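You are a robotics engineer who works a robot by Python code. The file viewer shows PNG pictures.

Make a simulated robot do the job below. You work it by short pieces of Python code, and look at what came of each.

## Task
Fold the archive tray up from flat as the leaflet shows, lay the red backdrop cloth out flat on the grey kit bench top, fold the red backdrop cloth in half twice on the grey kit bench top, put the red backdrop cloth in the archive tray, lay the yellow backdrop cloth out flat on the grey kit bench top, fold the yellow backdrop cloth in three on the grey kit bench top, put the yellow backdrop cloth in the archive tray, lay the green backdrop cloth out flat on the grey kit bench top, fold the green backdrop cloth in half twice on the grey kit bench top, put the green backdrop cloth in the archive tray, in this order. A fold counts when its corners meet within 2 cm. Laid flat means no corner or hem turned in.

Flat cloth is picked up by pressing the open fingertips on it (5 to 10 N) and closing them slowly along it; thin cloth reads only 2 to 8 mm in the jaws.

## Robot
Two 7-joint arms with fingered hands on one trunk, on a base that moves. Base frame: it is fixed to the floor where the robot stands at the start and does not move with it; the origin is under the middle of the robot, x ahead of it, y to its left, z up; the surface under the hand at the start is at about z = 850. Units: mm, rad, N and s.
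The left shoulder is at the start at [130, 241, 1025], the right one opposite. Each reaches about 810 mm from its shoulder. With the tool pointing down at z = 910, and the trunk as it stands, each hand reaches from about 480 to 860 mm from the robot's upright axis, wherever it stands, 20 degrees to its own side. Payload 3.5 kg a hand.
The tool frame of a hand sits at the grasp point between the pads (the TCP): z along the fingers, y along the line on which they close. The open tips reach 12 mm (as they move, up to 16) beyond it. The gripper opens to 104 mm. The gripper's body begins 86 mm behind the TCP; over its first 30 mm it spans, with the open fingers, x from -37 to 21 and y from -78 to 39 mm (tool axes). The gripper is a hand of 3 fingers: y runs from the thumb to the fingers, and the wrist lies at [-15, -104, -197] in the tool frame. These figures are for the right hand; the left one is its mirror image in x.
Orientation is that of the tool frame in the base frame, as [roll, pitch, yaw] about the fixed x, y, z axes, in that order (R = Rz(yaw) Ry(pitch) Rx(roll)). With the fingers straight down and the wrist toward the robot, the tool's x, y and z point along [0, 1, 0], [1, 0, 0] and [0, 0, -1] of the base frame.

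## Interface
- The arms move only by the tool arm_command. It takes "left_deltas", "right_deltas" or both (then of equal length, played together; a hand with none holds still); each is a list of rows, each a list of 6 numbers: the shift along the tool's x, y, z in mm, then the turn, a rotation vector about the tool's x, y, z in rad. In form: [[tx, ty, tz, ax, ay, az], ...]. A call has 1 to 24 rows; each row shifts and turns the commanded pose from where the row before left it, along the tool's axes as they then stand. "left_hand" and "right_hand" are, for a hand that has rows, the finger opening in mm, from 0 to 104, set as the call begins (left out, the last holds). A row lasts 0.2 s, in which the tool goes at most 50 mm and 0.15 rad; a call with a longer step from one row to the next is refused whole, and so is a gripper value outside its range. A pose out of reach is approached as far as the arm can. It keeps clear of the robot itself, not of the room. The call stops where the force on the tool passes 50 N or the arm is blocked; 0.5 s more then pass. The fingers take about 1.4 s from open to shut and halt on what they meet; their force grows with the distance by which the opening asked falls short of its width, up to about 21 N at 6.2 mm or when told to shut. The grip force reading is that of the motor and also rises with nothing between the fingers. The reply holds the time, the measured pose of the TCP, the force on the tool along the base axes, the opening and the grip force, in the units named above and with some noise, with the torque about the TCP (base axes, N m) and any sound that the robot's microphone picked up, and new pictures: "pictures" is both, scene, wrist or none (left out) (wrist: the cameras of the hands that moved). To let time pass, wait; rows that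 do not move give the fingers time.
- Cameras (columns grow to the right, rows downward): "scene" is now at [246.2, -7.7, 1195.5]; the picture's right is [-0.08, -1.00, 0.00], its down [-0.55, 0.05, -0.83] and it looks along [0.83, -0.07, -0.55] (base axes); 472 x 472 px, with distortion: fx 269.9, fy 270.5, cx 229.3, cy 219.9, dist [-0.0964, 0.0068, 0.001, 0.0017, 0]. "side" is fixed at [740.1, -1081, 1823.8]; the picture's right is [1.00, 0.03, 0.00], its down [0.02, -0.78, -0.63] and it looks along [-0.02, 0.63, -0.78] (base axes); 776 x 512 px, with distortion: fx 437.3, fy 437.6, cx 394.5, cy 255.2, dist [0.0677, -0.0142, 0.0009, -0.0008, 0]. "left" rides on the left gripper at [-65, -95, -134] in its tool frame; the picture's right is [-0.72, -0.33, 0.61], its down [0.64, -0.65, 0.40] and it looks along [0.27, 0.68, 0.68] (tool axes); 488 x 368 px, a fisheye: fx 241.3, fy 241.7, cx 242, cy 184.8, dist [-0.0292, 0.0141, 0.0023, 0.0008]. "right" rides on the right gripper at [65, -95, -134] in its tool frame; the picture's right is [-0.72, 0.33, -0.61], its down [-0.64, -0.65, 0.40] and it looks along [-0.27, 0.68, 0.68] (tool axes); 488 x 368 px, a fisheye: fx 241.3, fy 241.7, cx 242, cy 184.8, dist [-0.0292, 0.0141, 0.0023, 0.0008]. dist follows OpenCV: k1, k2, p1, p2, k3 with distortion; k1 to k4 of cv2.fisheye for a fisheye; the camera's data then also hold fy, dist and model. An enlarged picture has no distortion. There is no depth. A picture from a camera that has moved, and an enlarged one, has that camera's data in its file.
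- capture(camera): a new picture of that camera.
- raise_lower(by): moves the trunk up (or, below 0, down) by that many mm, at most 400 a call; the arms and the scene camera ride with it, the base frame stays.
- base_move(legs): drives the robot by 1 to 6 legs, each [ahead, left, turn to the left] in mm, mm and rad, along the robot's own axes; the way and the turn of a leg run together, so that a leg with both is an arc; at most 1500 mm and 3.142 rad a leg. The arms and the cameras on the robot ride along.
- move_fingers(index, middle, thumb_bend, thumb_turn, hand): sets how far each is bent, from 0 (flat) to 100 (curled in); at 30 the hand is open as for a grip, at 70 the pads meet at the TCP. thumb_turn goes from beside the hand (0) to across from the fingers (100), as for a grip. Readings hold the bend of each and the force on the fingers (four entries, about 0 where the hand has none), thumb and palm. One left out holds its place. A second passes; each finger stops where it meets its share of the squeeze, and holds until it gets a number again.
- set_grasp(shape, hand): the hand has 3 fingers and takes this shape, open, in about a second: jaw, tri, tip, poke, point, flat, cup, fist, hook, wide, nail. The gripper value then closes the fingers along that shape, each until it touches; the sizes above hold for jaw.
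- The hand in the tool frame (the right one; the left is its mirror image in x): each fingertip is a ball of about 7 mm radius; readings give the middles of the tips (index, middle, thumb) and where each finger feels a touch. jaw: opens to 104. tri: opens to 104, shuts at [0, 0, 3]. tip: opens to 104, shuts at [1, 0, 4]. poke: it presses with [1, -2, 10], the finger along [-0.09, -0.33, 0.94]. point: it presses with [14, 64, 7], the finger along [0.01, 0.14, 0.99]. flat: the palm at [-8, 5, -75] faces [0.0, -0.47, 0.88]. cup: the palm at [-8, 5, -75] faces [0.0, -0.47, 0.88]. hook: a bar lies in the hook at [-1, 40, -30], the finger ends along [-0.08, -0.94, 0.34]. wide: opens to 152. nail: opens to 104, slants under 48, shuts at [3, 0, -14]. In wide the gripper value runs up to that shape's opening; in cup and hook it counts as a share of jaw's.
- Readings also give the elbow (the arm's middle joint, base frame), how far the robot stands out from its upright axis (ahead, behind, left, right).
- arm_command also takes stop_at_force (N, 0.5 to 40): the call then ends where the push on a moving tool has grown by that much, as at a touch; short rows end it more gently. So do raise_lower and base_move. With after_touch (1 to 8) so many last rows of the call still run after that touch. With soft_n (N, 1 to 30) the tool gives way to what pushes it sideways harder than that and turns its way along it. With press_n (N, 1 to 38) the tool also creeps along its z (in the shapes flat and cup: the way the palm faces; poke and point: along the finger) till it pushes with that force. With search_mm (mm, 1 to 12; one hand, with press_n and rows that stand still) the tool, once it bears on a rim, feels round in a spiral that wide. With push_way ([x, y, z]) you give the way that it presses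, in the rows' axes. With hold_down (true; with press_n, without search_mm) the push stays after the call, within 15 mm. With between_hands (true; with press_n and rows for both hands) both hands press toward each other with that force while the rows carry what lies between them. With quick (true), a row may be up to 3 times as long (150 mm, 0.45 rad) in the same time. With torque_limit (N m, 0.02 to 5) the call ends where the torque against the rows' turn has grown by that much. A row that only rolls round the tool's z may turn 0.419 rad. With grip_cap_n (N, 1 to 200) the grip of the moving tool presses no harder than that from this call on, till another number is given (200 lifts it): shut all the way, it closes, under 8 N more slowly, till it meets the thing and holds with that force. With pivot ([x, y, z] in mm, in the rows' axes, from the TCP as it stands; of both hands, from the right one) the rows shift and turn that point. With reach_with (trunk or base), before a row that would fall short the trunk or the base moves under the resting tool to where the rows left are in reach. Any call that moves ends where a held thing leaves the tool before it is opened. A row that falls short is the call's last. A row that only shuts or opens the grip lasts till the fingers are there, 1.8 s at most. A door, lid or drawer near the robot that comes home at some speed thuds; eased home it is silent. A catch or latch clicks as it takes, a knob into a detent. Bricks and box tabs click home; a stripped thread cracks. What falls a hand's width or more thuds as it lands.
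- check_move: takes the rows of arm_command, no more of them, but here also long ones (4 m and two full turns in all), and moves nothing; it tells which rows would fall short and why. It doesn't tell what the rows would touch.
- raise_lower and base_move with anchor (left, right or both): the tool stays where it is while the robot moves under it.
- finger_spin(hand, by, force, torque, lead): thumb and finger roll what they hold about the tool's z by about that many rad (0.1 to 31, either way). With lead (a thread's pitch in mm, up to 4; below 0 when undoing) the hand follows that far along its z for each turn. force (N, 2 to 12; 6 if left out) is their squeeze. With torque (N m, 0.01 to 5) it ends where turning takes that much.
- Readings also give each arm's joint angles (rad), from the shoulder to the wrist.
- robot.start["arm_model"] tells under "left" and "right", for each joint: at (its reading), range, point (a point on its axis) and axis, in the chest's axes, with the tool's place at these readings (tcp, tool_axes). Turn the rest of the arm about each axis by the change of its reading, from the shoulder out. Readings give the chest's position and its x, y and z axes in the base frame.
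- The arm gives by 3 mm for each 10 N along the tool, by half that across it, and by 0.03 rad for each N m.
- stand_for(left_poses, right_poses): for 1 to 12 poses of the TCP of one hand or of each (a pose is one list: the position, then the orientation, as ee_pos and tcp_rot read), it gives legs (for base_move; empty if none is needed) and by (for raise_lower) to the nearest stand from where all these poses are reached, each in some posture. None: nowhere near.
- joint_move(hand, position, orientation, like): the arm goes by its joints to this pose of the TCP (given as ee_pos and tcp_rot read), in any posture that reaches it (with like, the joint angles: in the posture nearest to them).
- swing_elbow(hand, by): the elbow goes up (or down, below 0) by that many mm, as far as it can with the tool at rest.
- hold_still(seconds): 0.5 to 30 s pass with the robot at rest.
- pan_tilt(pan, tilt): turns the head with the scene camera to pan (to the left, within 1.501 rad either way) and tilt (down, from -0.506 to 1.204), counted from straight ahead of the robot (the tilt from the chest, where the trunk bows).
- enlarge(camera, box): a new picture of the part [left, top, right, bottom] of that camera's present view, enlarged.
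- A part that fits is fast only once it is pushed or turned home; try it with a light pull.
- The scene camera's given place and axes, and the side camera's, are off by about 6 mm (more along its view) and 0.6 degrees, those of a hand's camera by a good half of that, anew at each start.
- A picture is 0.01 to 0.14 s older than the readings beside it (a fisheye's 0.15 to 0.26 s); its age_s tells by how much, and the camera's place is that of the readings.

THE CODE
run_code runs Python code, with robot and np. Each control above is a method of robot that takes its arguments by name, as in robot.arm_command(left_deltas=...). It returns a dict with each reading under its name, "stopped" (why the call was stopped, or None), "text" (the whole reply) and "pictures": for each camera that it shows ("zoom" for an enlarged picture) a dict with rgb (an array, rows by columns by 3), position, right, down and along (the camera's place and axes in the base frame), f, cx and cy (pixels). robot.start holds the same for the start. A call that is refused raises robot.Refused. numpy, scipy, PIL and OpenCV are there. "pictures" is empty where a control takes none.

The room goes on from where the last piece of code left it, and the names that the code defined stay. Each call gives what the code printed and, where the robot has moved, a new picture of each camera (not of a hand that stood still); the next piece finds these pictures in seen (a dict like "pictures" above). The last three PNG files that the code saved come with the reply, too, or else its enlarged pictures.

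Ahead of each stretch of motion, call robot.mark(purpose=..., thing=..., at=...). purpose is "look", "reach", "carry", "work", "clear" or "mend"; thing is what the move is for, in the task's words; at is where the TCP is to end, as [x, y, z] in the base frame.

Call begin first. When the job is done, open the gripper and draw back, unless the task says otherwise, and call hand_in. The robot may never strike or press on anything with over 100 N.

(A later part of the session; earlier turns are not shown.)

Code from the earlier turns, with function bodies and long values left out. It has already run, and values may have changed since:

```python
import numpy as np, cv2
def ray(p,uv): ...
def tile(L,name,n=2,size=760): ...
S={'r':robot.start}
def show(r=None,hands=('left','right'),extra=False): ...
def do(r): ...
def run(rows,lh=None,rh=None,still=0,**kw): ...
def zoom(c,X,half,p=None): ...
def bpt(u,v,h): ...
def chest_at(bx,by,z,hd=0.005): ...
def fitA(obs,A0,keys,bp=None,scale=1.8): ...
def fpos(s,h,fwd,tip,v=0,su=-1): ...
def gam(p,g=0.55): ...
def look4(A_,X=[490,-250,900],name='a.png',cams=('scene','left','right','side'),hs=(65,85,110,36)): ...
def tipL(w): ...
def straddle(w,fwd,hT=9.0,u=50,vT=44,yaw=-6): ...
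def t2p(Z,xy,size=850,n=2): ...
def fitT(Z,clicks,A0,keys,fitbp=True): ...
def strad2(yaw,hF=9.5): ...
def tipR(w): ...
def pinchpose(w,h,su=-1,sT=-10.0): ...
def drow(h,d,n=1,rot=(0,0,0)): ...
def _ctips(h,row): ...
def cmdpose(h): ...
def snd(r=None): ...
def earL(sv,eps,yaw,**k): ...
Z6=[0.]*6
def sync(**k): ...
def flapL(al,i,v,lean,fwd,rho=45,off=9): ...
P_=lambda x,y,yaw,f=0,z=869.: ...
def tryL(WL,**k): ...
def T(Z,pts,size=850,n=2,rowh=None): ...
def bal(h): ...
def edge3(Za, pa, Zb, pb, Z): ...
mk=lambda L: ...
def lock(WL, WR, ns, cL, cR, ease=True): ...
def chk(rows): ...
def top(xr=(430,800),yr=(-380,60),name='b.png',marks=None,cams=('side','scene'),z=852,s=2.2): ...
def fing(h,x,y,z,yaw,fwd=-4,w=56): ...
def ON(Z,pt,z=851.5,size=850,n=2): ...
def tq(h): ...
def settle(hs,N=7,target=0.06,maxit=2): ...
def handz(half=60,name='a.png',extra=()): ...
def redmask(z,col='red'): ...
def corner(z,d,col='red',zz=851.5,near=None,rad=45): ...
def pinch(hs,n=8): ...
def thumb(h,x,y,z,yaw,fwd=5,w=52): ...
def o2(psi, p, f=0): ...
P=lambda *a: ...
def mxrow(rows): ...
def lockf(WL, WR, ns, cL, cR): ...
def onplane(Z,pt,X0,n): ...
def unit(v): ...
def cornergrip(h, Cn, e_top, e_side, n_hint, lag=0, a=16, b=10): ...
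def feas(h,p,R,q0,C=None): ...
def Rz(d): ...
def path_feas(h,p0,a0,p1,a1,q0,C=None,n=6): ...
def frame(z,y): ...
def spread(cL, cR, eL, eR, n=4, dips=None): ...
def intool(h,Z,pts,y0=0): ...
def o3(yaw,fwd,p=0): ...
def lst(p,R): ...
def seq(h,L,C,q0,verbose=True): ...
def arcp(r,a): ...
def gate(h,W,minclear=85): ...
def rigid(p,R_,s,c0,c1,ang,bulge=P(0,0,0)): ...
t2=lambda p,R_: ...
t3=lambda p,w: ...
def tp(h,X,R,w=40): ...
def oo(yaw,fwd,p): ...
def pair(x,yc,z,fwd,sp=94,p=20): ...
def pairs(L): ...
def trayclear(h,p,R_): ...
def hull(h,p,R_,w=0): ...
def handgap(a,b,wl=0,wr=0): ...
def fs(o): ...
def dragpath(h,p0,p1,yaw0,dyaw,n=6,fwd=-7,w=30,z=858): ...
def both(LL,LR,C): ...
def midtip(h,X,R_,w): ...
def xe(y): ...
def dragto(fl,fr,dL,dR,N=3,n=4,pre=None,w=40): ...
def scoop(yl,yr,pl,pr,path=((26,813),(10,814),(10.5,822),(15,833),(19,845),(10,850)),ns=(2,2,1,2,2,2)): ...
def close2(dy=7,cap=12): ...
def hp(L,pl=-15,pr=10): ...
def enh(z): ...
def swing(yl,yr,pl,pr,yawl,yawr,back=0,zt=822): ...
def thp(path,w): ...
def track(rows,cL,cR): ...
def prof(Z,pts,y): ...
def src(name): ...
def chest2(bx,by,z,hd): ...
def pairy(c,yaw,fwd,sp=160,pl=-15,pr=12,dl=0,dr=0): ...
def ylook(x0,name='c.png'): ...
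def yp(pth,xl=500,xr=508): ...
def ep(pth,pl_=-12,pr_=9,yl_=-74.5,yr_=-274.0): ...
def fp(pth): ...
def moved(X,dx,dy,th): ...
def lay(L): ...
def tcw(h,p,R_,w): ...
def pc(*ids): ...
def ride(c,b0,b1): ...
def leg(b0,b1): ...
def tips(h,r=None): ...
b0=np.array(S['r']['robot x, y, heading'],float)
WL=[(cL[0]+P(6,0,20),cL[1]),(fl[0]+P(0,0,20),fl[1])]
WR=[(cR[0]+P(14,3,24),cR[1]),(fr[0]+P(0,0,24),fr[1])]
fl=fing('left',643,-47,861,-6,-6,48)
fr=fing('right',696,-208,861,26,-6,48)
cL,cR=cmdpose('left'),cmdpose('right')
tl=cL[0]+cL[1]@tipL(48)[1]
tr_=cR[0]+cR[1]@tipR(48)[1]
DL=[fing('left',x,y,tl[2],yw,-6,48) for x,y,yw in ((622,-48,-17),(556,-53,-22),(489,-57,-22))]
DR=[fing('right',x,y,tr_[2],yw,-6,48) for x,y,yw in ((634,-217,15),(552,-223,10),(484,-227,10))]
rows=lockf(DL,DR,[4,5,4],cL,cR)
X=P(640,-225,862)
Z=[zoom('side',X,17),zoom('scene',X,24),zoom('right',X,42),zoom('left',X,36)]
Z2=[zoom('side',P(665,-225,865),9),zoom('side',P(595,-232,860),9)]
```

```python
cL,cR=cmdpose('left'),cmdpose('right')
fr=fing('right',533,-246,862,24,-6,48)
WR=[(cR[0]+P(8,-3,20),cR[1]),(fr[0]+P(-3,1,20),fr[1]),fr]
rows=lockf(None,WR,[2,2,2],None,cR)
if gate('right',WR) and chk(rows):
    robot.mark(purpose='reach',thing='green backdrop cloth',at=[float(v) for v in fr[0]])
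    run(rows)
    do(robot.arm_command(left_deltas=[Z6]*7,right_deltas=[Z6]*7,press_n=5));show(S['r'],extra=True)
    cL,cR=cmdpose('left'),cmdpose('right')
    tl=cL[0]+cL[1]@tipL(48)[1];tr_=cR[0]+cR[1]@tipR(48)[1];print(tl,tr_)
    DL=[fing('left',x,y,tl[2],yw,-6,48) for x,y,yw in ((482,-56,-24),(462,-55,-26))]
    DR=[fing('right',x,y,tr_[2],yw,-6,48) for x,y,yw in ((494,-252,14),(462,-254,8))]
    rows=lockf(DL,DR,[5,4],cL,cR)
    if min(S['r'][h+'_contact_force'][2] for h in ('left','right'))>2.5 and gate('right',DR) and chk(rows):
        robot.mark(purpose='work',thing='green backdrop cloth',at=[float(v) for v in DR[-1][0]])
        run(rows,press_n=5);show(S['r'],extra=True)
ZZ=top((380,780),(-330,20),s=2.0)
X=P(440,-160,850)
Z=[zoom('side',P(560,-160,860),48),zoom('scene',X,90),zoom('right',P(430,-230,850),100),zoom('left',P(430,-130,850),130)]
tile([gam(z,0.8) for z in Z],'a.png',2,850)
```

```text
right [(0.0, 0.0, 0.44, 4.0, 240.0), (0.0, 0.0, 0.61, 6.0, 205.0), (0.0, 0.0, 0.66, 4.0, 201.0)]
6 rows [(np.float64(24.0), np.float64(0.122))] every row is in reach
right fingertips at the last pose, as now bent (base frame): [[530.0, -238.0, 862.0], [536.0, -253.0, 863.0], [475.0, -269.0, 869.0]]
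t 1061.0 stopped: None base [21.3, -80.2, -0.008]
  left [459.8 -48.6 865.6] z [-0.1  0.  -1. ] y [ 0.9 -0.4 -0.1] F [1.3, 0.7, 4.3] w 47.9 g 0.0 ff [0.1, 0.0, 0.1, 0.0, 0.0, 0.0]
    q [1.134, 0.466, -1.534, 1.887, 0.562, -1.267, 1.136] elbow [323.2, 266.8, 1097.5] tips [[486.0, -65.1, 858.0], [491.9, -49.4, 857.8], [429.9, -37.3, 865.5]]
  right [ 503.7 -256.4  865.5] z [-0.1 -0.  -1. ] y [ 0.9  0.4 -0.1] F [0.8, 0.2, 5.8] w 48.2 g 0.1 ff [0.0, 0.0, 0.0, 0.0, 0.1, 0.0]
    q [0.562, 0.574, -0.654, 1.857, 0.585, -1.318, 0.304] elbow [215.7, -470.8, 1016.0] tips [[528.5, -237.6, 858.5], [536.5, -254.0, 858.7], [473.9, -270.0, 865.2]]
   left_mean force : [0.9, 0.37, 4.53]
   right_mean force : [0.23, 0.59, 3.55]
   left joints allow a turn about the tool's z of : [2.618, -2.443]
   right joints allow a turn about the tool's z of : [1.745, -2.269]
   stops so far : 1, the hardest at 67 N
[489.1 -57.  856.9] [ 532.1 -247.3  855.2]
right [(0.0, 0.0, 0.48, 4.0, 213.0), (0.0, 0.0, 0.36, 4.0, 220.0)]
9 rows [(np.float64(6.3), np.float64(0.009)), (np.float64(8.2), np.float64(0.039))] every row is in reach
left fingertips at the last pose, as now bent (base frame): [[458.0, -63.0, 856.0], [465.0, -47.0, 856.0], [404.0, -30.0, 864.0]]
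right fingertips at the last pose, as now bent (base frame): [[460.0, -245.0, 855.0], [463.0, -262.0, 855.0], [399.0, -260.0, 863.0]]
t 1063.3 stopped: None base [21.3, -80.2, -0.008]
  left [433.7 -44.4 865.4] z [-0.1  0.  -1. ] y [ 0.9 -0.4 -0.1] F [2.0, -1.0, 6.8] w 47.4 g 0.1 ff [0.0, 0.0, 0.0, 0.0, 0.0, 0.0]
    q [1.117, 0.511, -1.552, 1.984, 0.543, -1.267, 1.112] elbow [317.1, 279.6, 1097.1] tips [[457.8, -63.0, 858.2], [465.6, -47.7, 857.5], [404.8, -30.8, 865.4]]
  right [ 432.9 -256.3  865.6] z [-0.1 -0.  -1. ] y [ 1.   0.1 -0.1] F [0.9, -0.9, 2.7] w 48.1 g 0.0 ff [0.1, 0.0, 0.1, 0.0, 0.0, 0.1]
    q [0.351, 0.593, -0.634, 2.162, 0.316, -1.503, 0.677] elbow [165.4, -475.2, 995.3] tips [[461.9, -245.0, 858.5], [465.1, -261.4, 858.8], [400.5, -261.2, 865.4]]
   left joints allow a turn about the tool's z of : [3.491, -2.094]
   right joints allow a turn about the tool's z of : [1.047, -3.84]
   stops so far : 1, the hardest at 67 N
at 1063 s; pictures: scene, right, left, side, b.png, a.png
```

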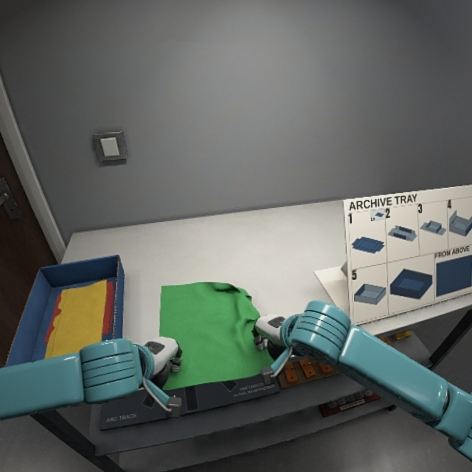

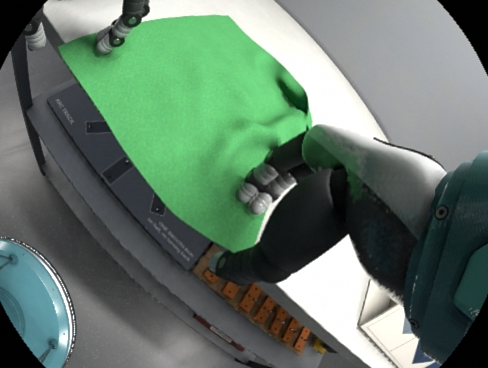

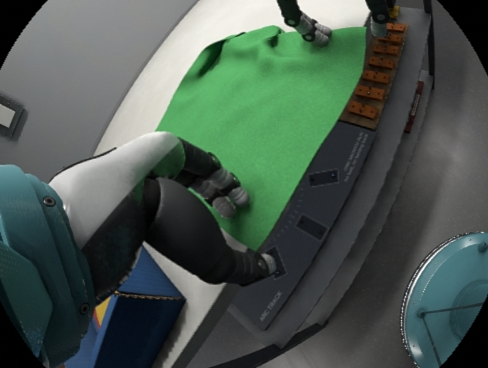

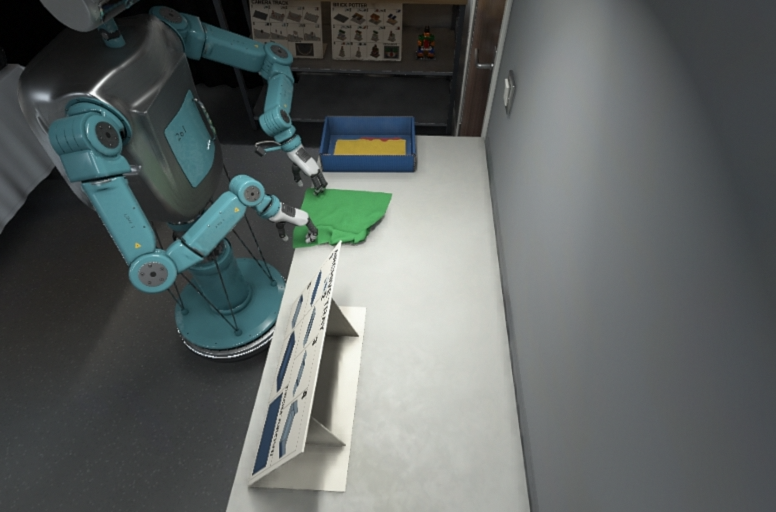

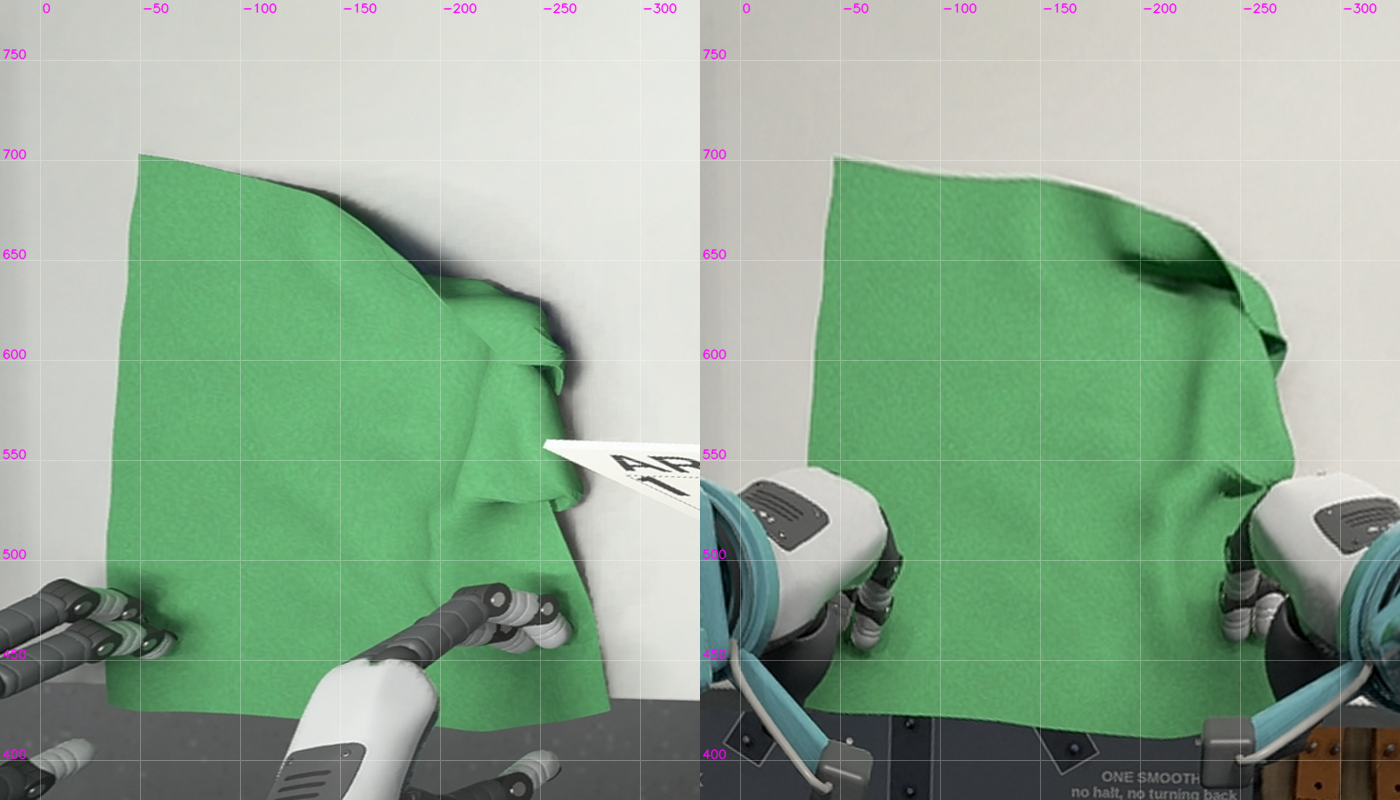

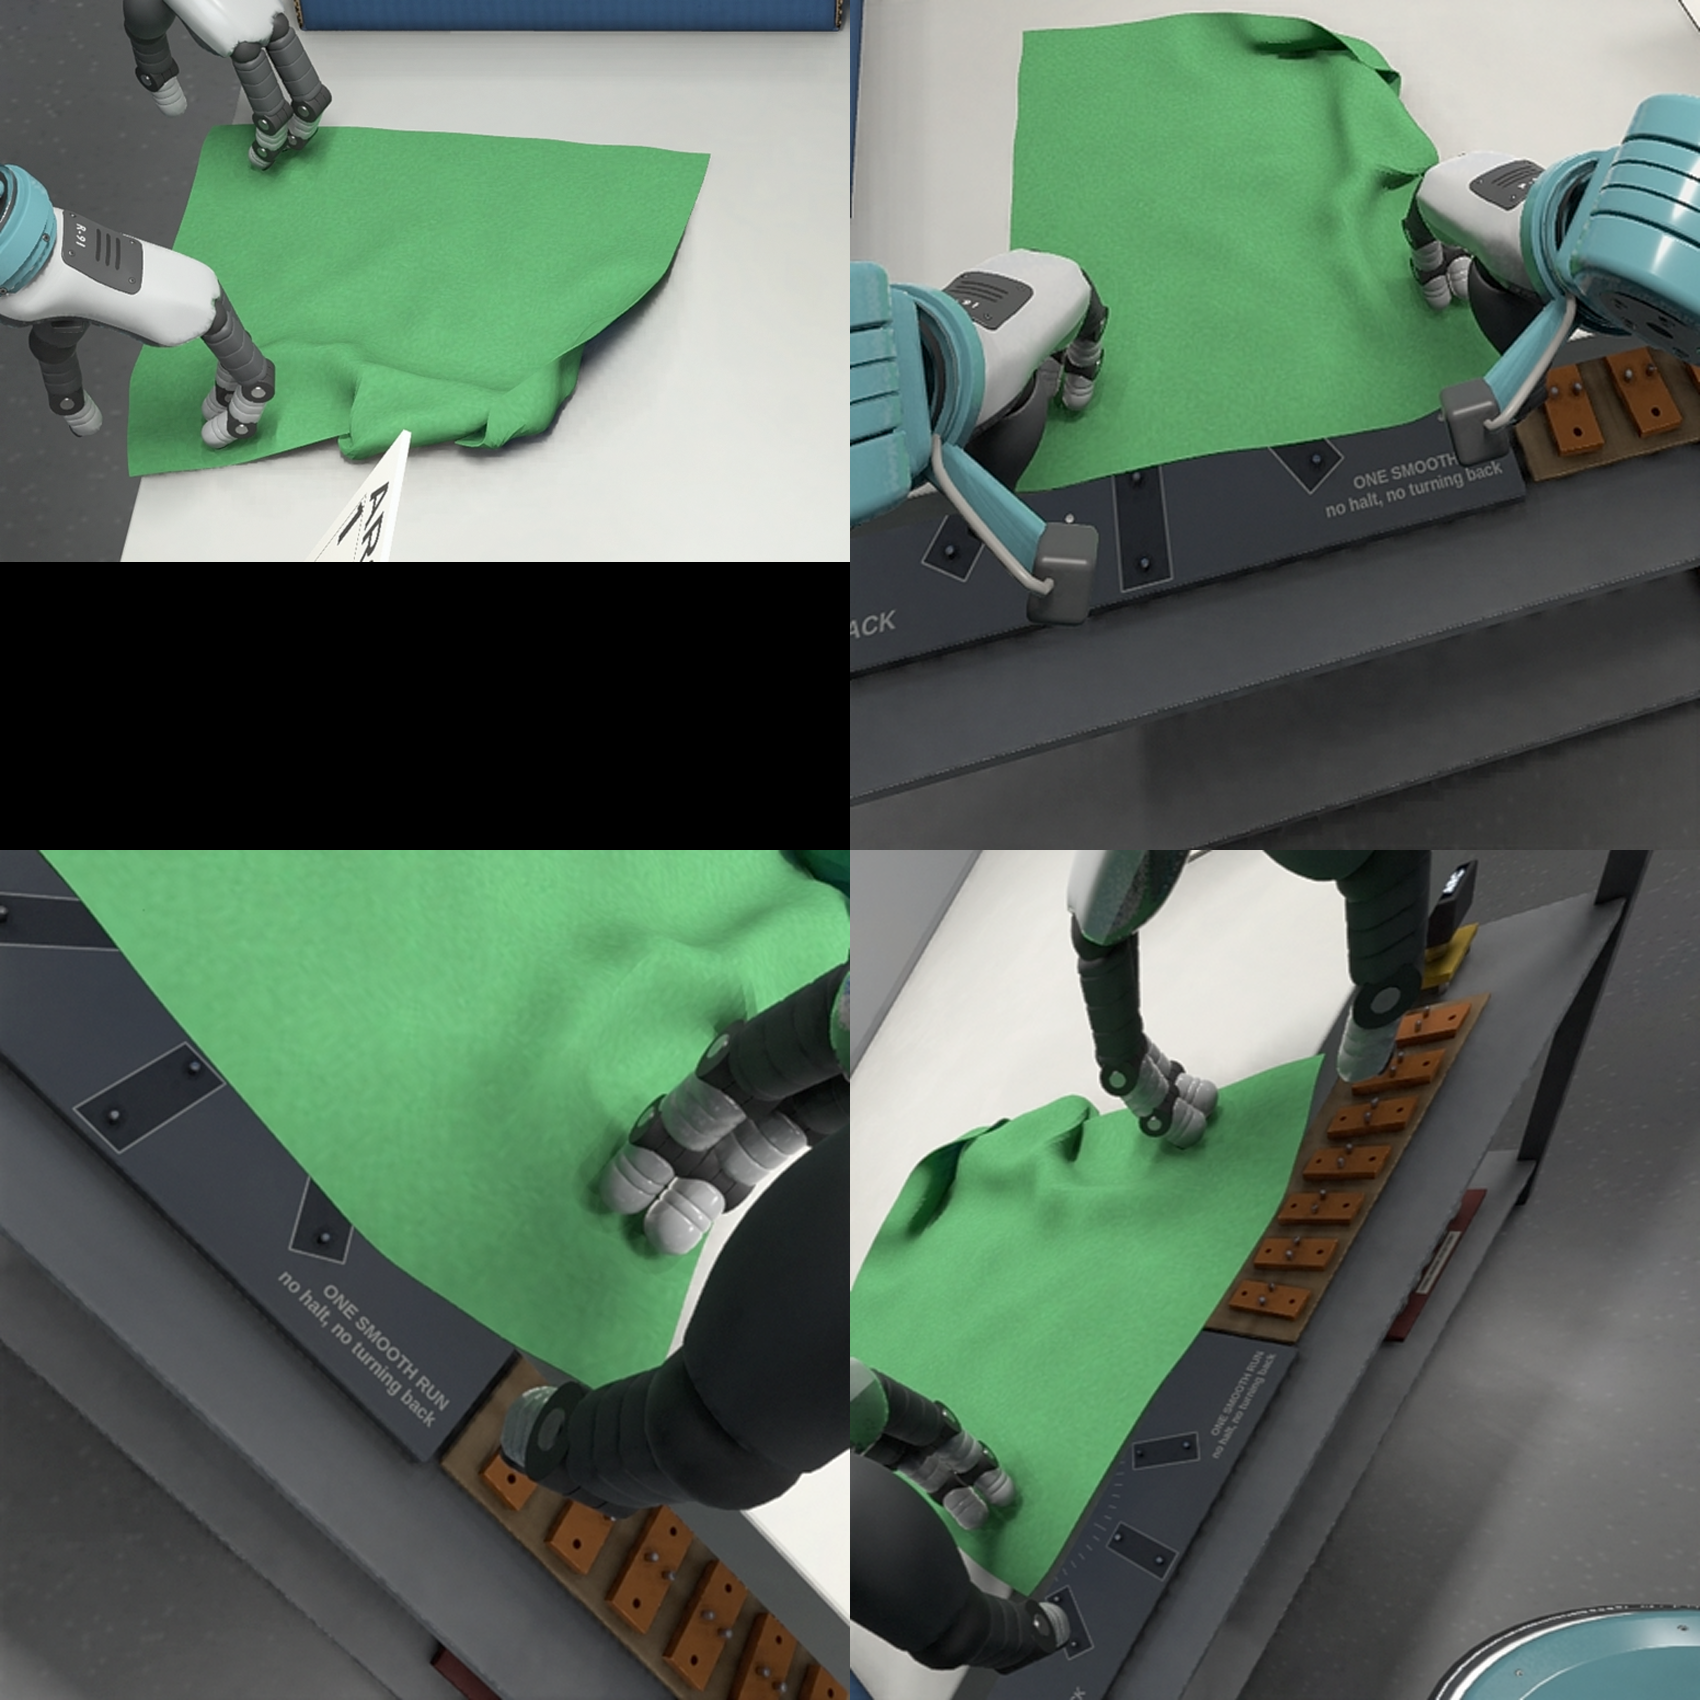

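```python
robot.mark(purpose='work',thing='green backdrop cloth',at=[419,-256,865])
do(robot.arm_command(left_deltas=drow('left',[-14,0,0],3),right_deltas=drow('right',[-14.5,0,0],3),press_n=5));show(S['r'])
robot.mark(purpose='reach',thing='green backdrop cloth',at=[428,-260,866])
yl,yr,pl,pr=-58,-260,-15,10
swing(yl,yr,pl,pr,-26,8,zt=818)
Z=[zoom('side',P(420,-160,850),42),zoom('scene',P(420,-160,850),100),zoom('left',P(412,-75,840),70),zoom('right',P(407,-245,840),70)]
tile([gam(z,0.7) for z in Z],'a.png',2,850)
src('prof')
```

```text
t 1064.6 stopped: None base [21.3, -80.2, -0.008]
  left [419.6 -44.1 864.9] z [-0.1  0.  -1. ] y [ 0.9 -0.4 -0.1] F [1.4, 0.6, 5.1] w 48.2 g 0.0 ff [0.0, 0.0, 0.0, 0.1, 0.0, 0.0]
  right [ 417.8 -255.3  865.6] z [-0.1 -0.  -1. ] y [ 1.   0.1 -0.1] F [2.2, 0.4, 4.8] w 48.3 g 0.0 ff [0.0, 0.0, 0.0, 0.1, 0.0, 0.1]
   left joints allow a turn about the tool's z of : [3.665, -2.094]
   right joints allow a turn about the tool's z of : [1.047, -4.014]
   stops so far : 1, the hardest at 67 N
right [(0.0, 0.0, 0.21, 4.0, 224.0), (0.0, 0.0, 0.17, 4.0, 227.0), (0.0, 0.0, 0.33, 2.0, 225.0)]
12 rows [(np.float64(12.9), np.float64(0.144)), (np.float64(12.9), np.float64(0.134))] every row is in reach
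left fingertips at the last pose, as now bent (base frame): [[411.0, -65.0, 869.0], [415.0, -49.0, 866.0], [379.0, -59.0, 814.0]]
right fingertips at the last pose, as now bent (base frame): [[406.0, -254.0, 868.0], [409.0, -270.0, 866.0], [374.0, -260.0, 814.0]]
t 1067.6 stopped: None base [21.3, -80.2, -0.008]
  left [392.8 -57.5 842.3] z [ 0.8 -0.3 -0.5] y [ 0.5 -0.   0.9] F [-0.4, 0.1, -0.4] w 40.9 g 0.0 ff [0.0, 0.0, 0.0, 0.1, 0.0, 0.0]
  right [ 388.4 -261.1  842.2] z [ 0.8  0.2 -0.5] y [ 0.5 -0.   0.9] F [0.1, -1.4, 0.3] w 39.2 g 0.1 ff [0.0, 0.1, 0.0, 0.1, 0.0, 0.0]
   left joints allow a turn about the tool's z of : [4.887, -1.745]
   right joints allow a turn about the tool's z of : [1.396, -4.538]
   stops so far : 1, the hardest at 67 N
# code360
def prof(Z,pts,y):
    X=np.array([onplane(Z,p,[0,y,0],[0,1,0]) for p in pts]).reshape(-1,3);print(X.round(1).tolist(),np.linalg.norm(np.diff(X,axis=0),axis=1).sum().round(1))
at 1068 s; pictures: scene, right, left, side, a.png
```

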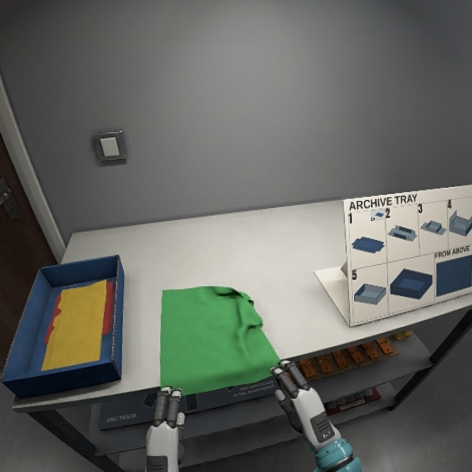

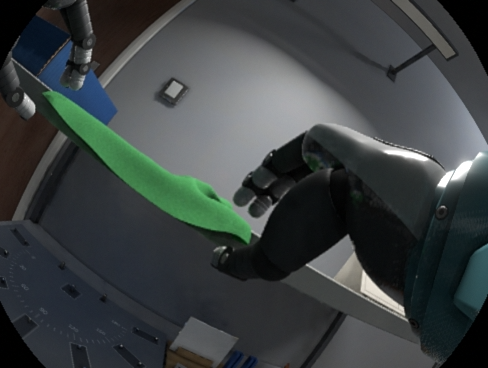

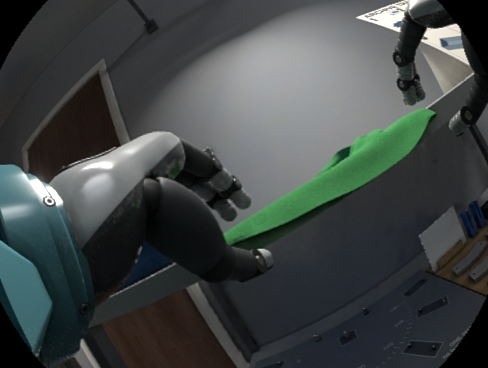

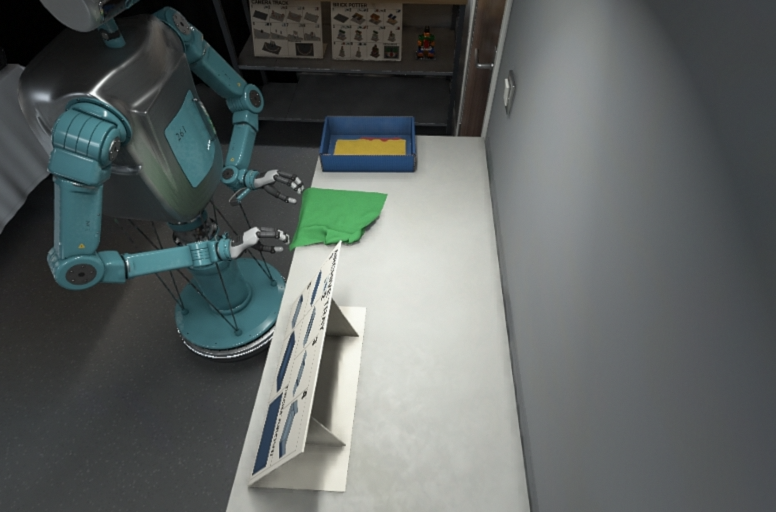

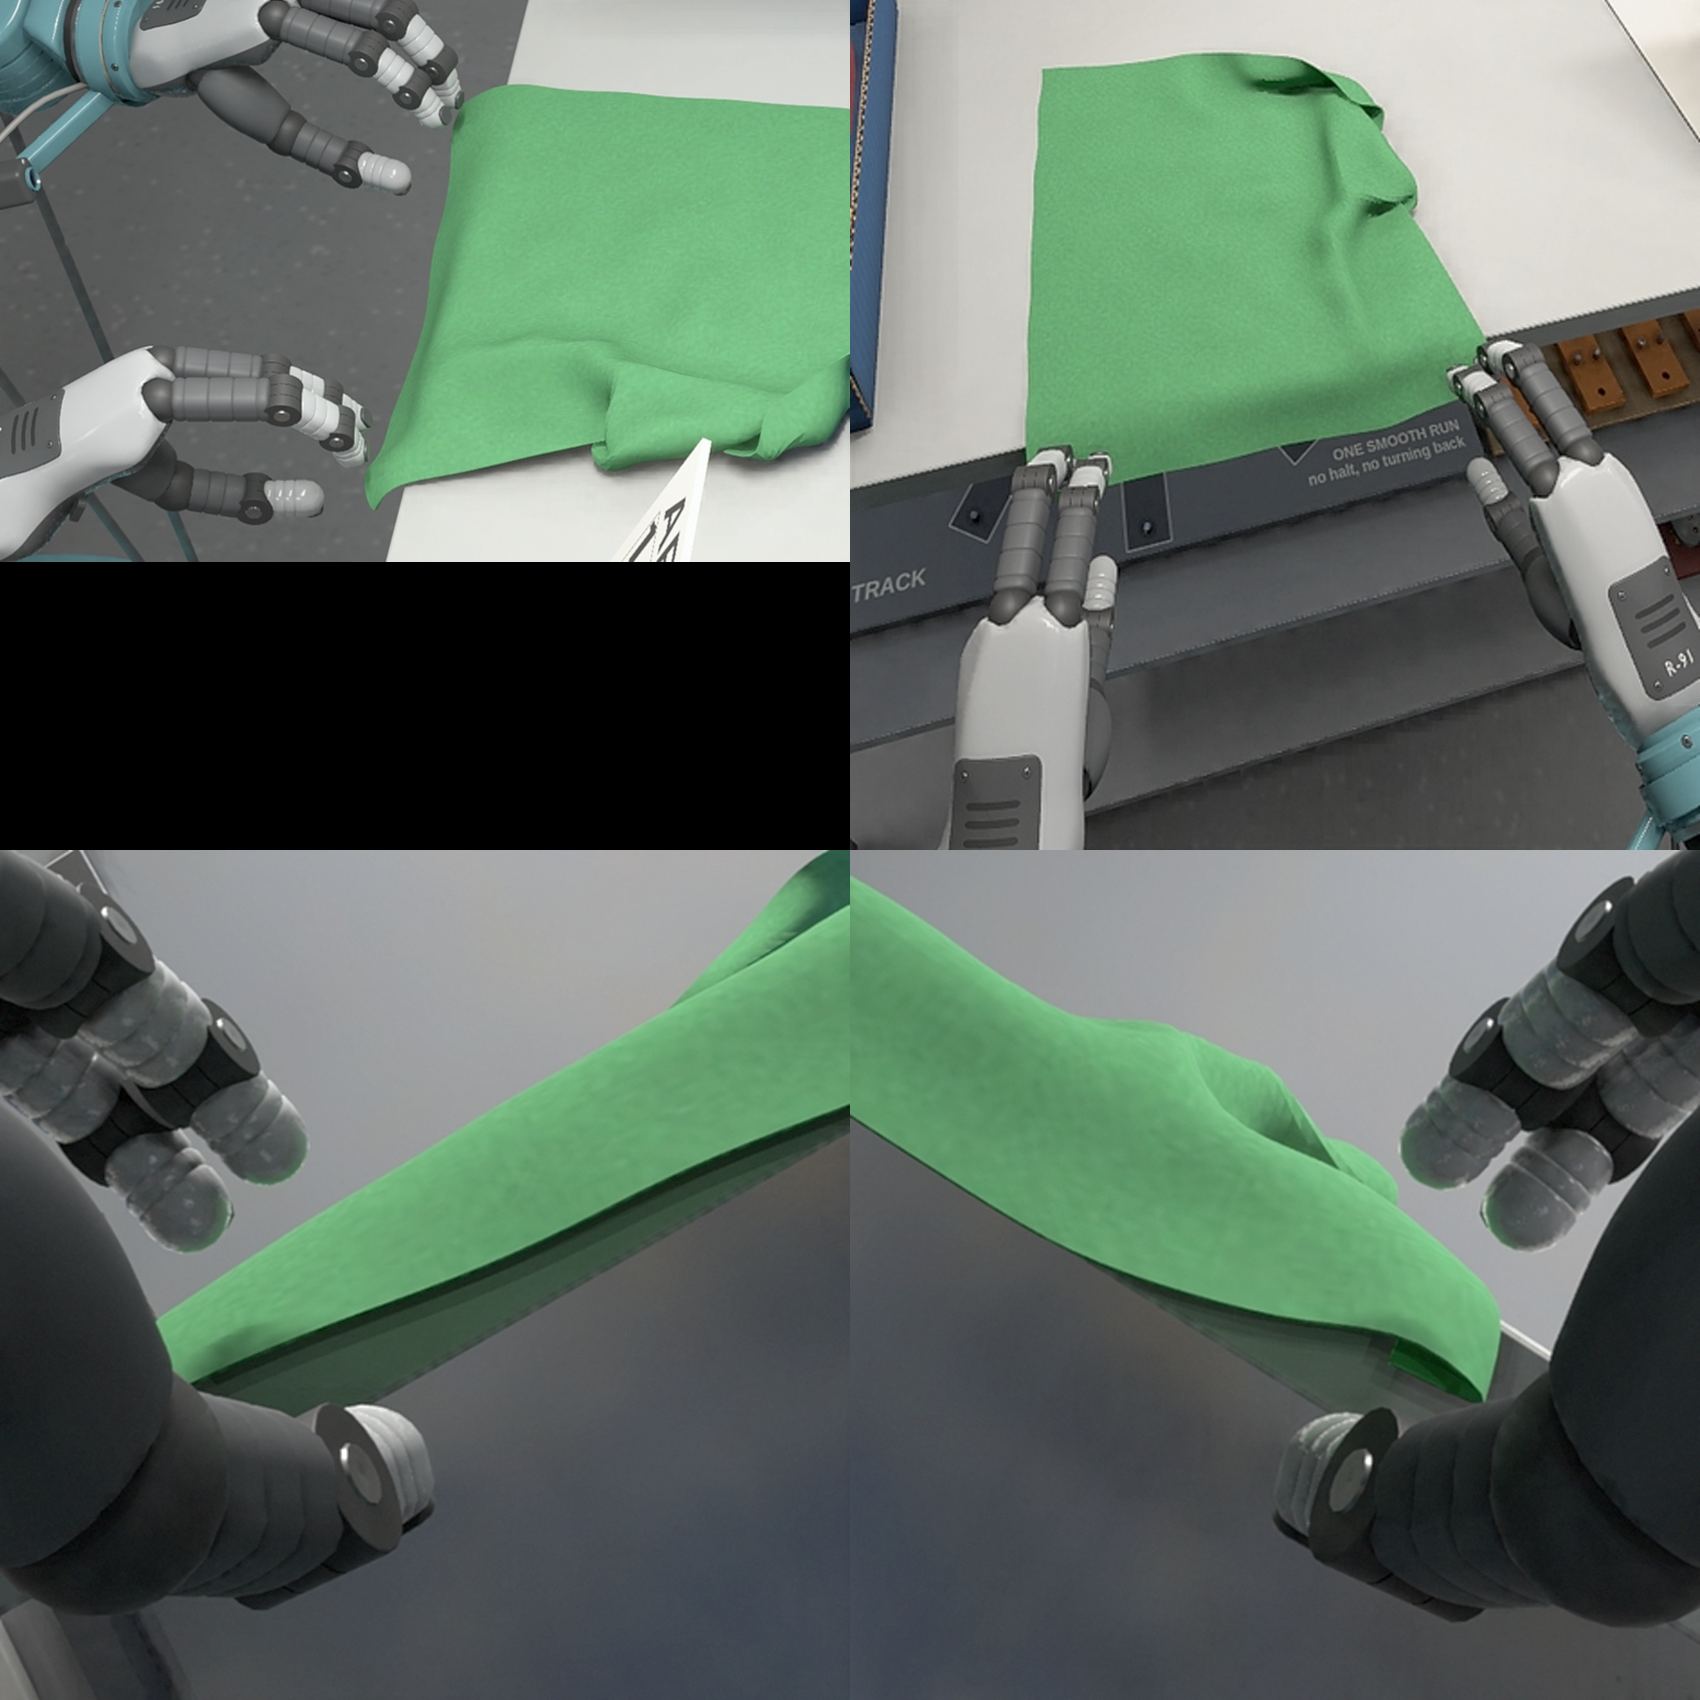

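```python
X=P(412,-272,842)
Z=[zoom('side',X,9),zoom('scene',X,18),zoom('left',X,22),zoom('right',X,34)]
tile([gam(z,0.6) for z in Z],'a.png',2,850)
X=P(416,-50,842)
Z2=[zoom('side',X,10),zoom('scene',X,22),zoom('left',X,45),zoom('right',X,25)]
tile([gam(z,0.6) for z in Z2],'c.png',2,850)
```

```text
at 1068 s; pictures: a.png, c.png
```

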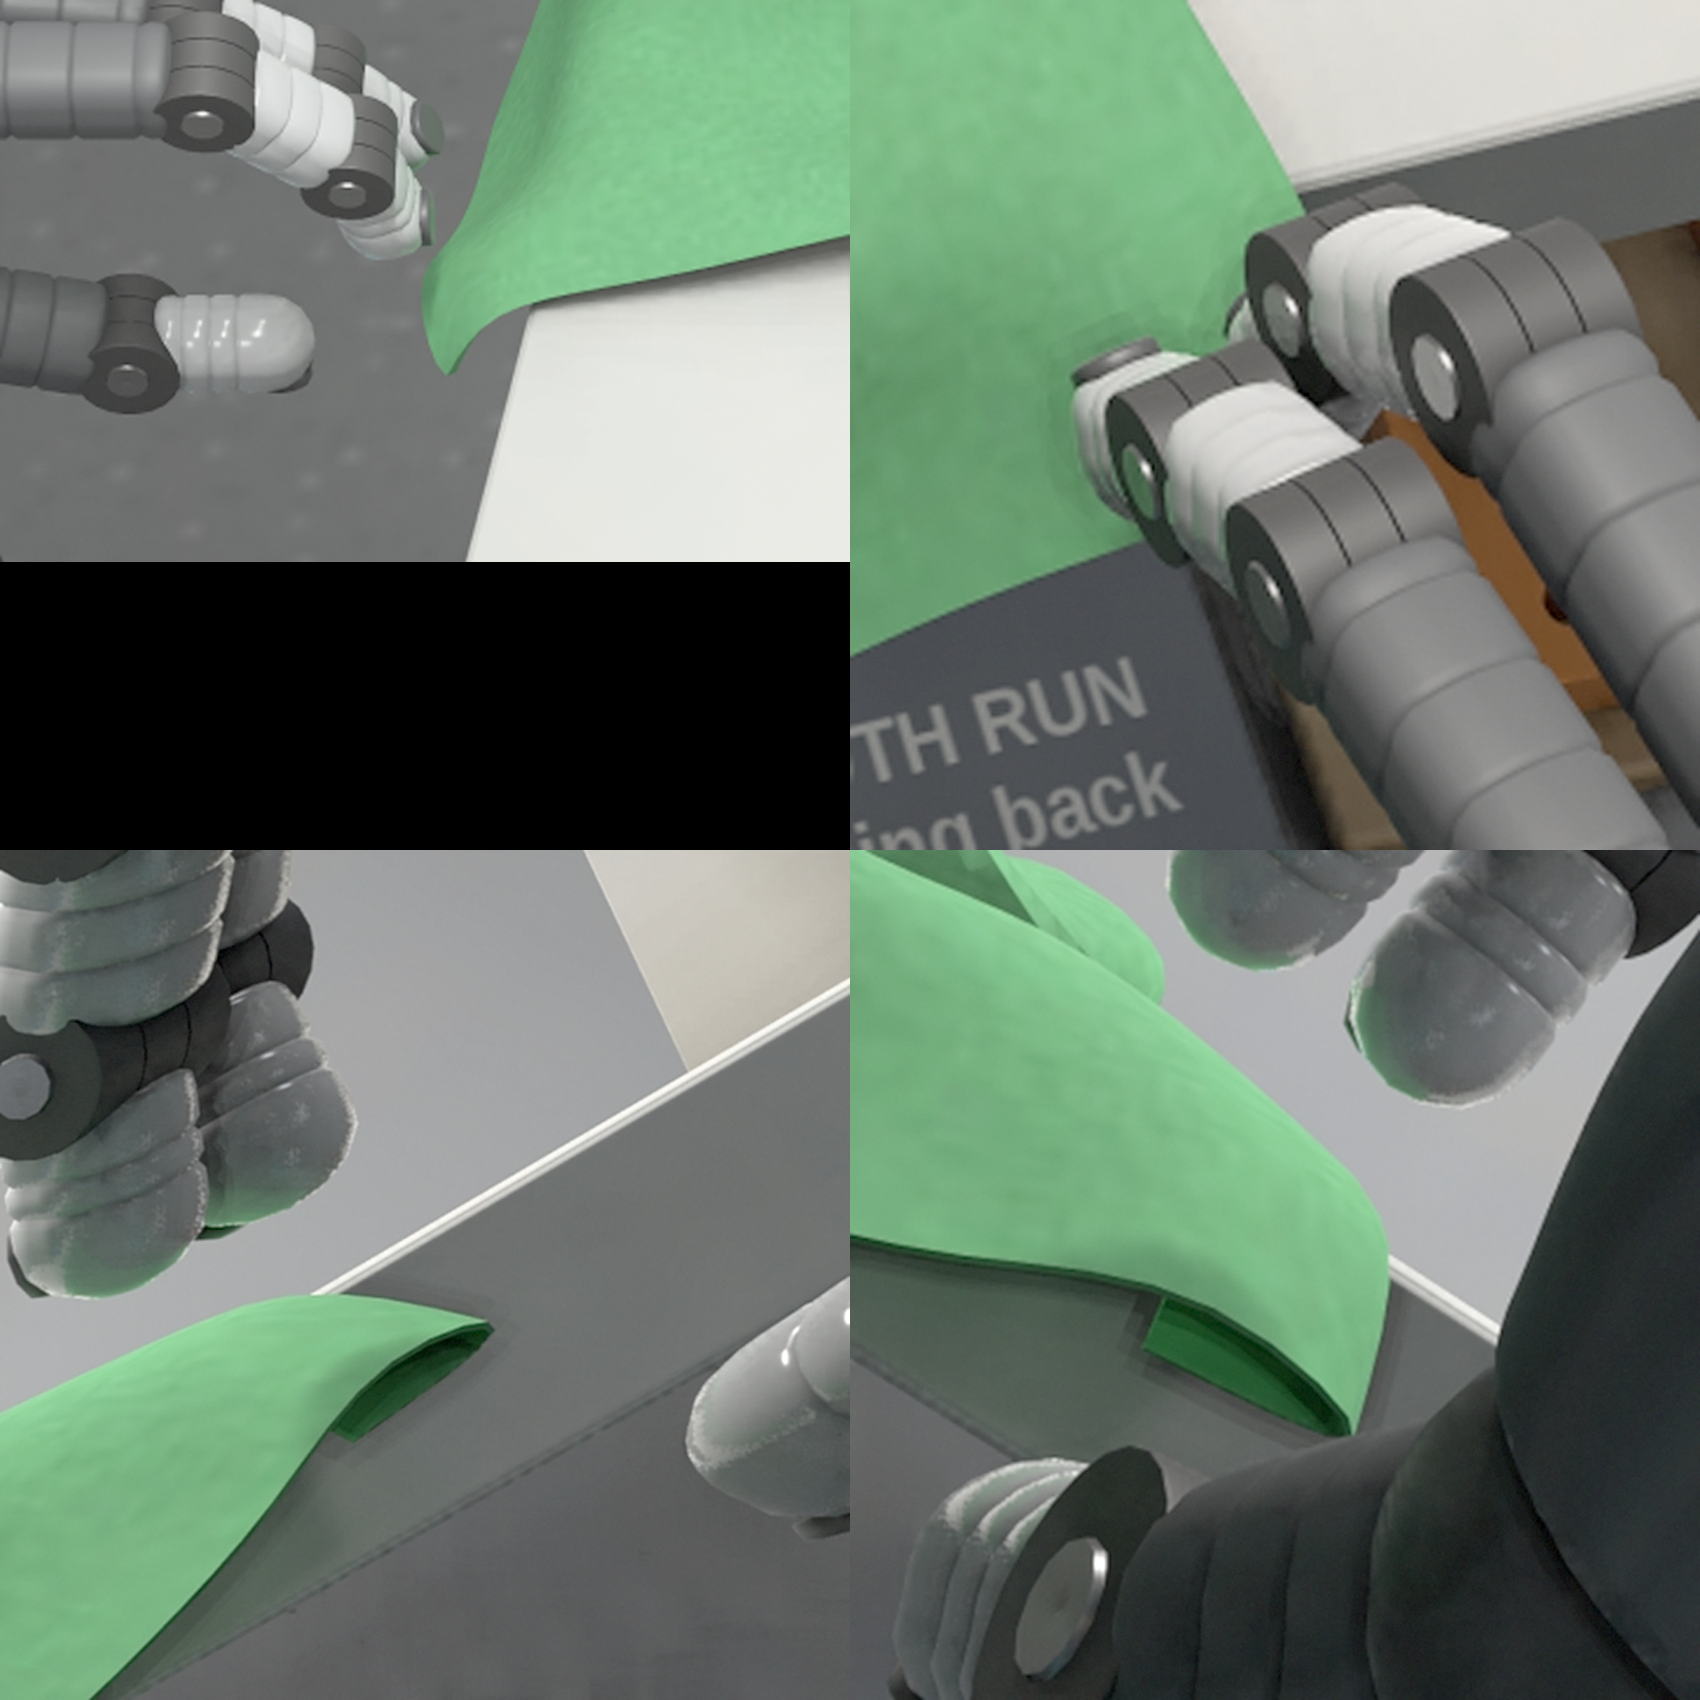

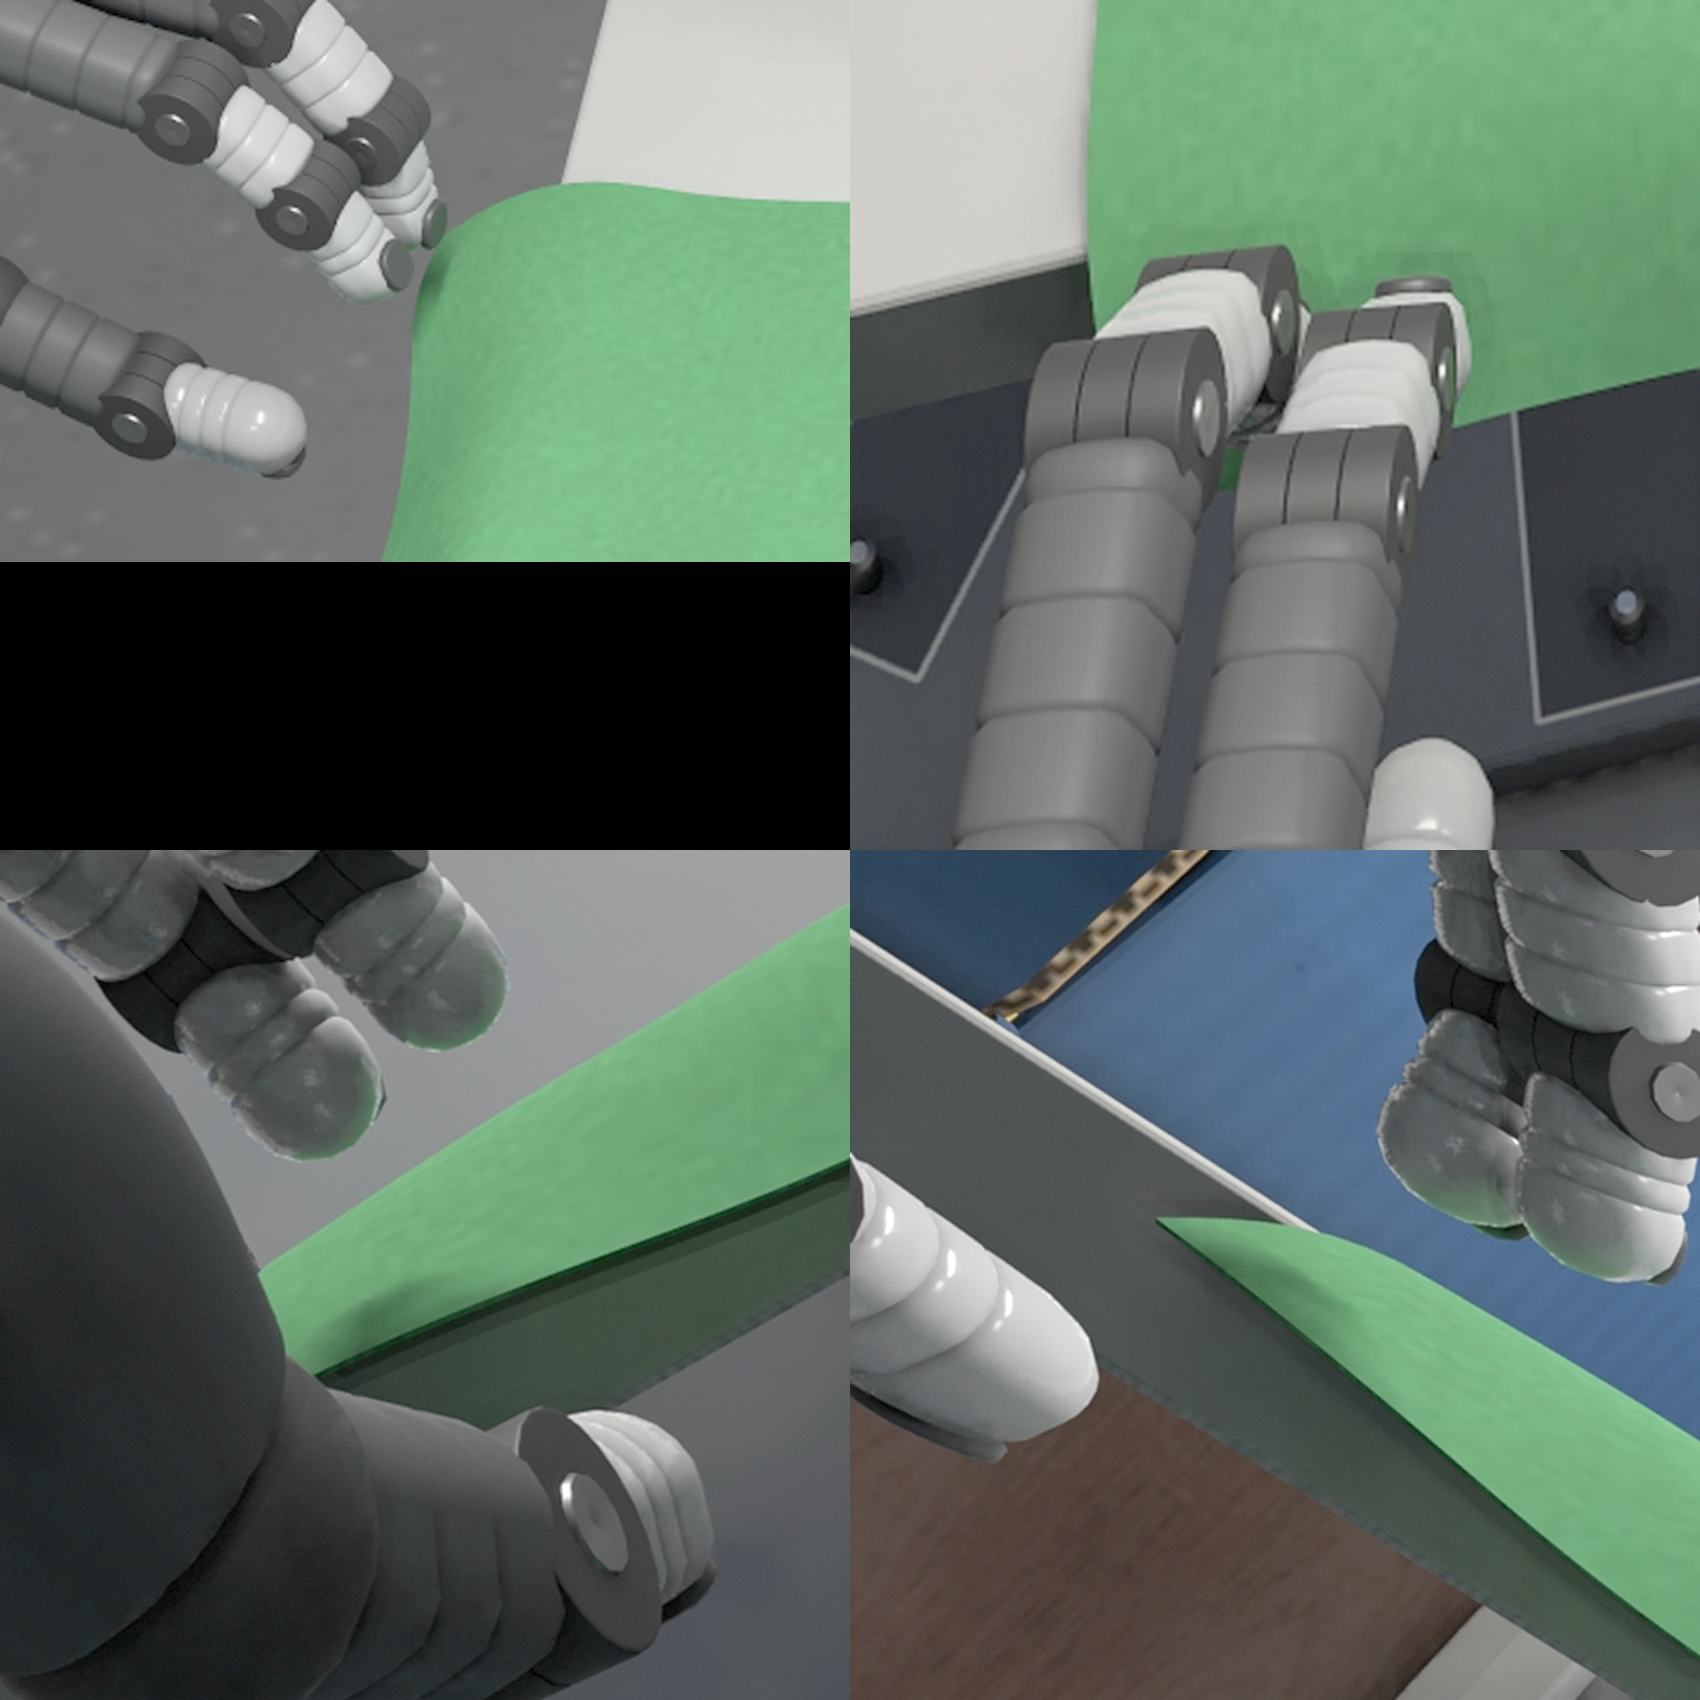

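```python
F_=T(Z,[(448,374),(492,1328),(1350,1435)]);A_=T(Z,[(352,1441),(1144,1347)])
def hemcurve(Za,pa,Zb,pb,size=850):
    # 3D hem from two polylines (pixel lists in own tiles)
    def rays(z,pts):
        k=z['rgb'].shape[1]/size;pts=np.array(pts,float)%size;t=np.linspace(0,len(pts)-1,120)
        uv=np.c_[np.interp(t,range(len(pts)),pts[:,0]),np.interp(t,range(len(pts)),pts[:,1])]
        return np.array(z['position'],float),np.array([ray(z,((u+.5)*k-.5,(v+.5)*k-.5))[0] for u,v in uv])
    oa,da=rays(Za,pa);ob,db=rays(Zb,pb);out=[]
    for d in da[::12]:
        n=np.cross(d,db);e=np.abs(n@(ob-oa))/np.linalg.norm(n,axis=1);j=e.argmin()
        s=np.linalg.lstsq(np.c_[d,-db[j]],ob-oa,rcond=None)[0];X=oa+d*s[0];out.append((np.round(X,1).tolist(),round(float(xe(X[1])-X[0]),1),round(float(e[j]),1)))
    return out
Zs=zoom('scene',P(415,-160,840),70);ZLc=zoom('left',P(415,-150,840),105);ZRc=zoom('right',P(412,-170,840),105)
tile([gam(z,0.7) for z in (Zs,ZLc,ZRc)],'a.png',2,850)
B_=T([Z2[3],Z2[0]],[(1157-850,1218-850),(850+428,258)])
```

```text
[ 415.3 -282.5  835. ] [0.4 0.4 0.6] [[420.4, -294.9], [3415.7, -3175.6], [1581.1, -650.7]]
[ 417.9 -267.5  832.3] [0.1 0.1] [[-1935.3, 1805.5], [8560.6, -2175.3]]
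[411.7 -34.3 839.3] [2. 2.] [[643.6, 189.3], [417.1, -49.2]]
at 1068 s; pictures: a.png
```

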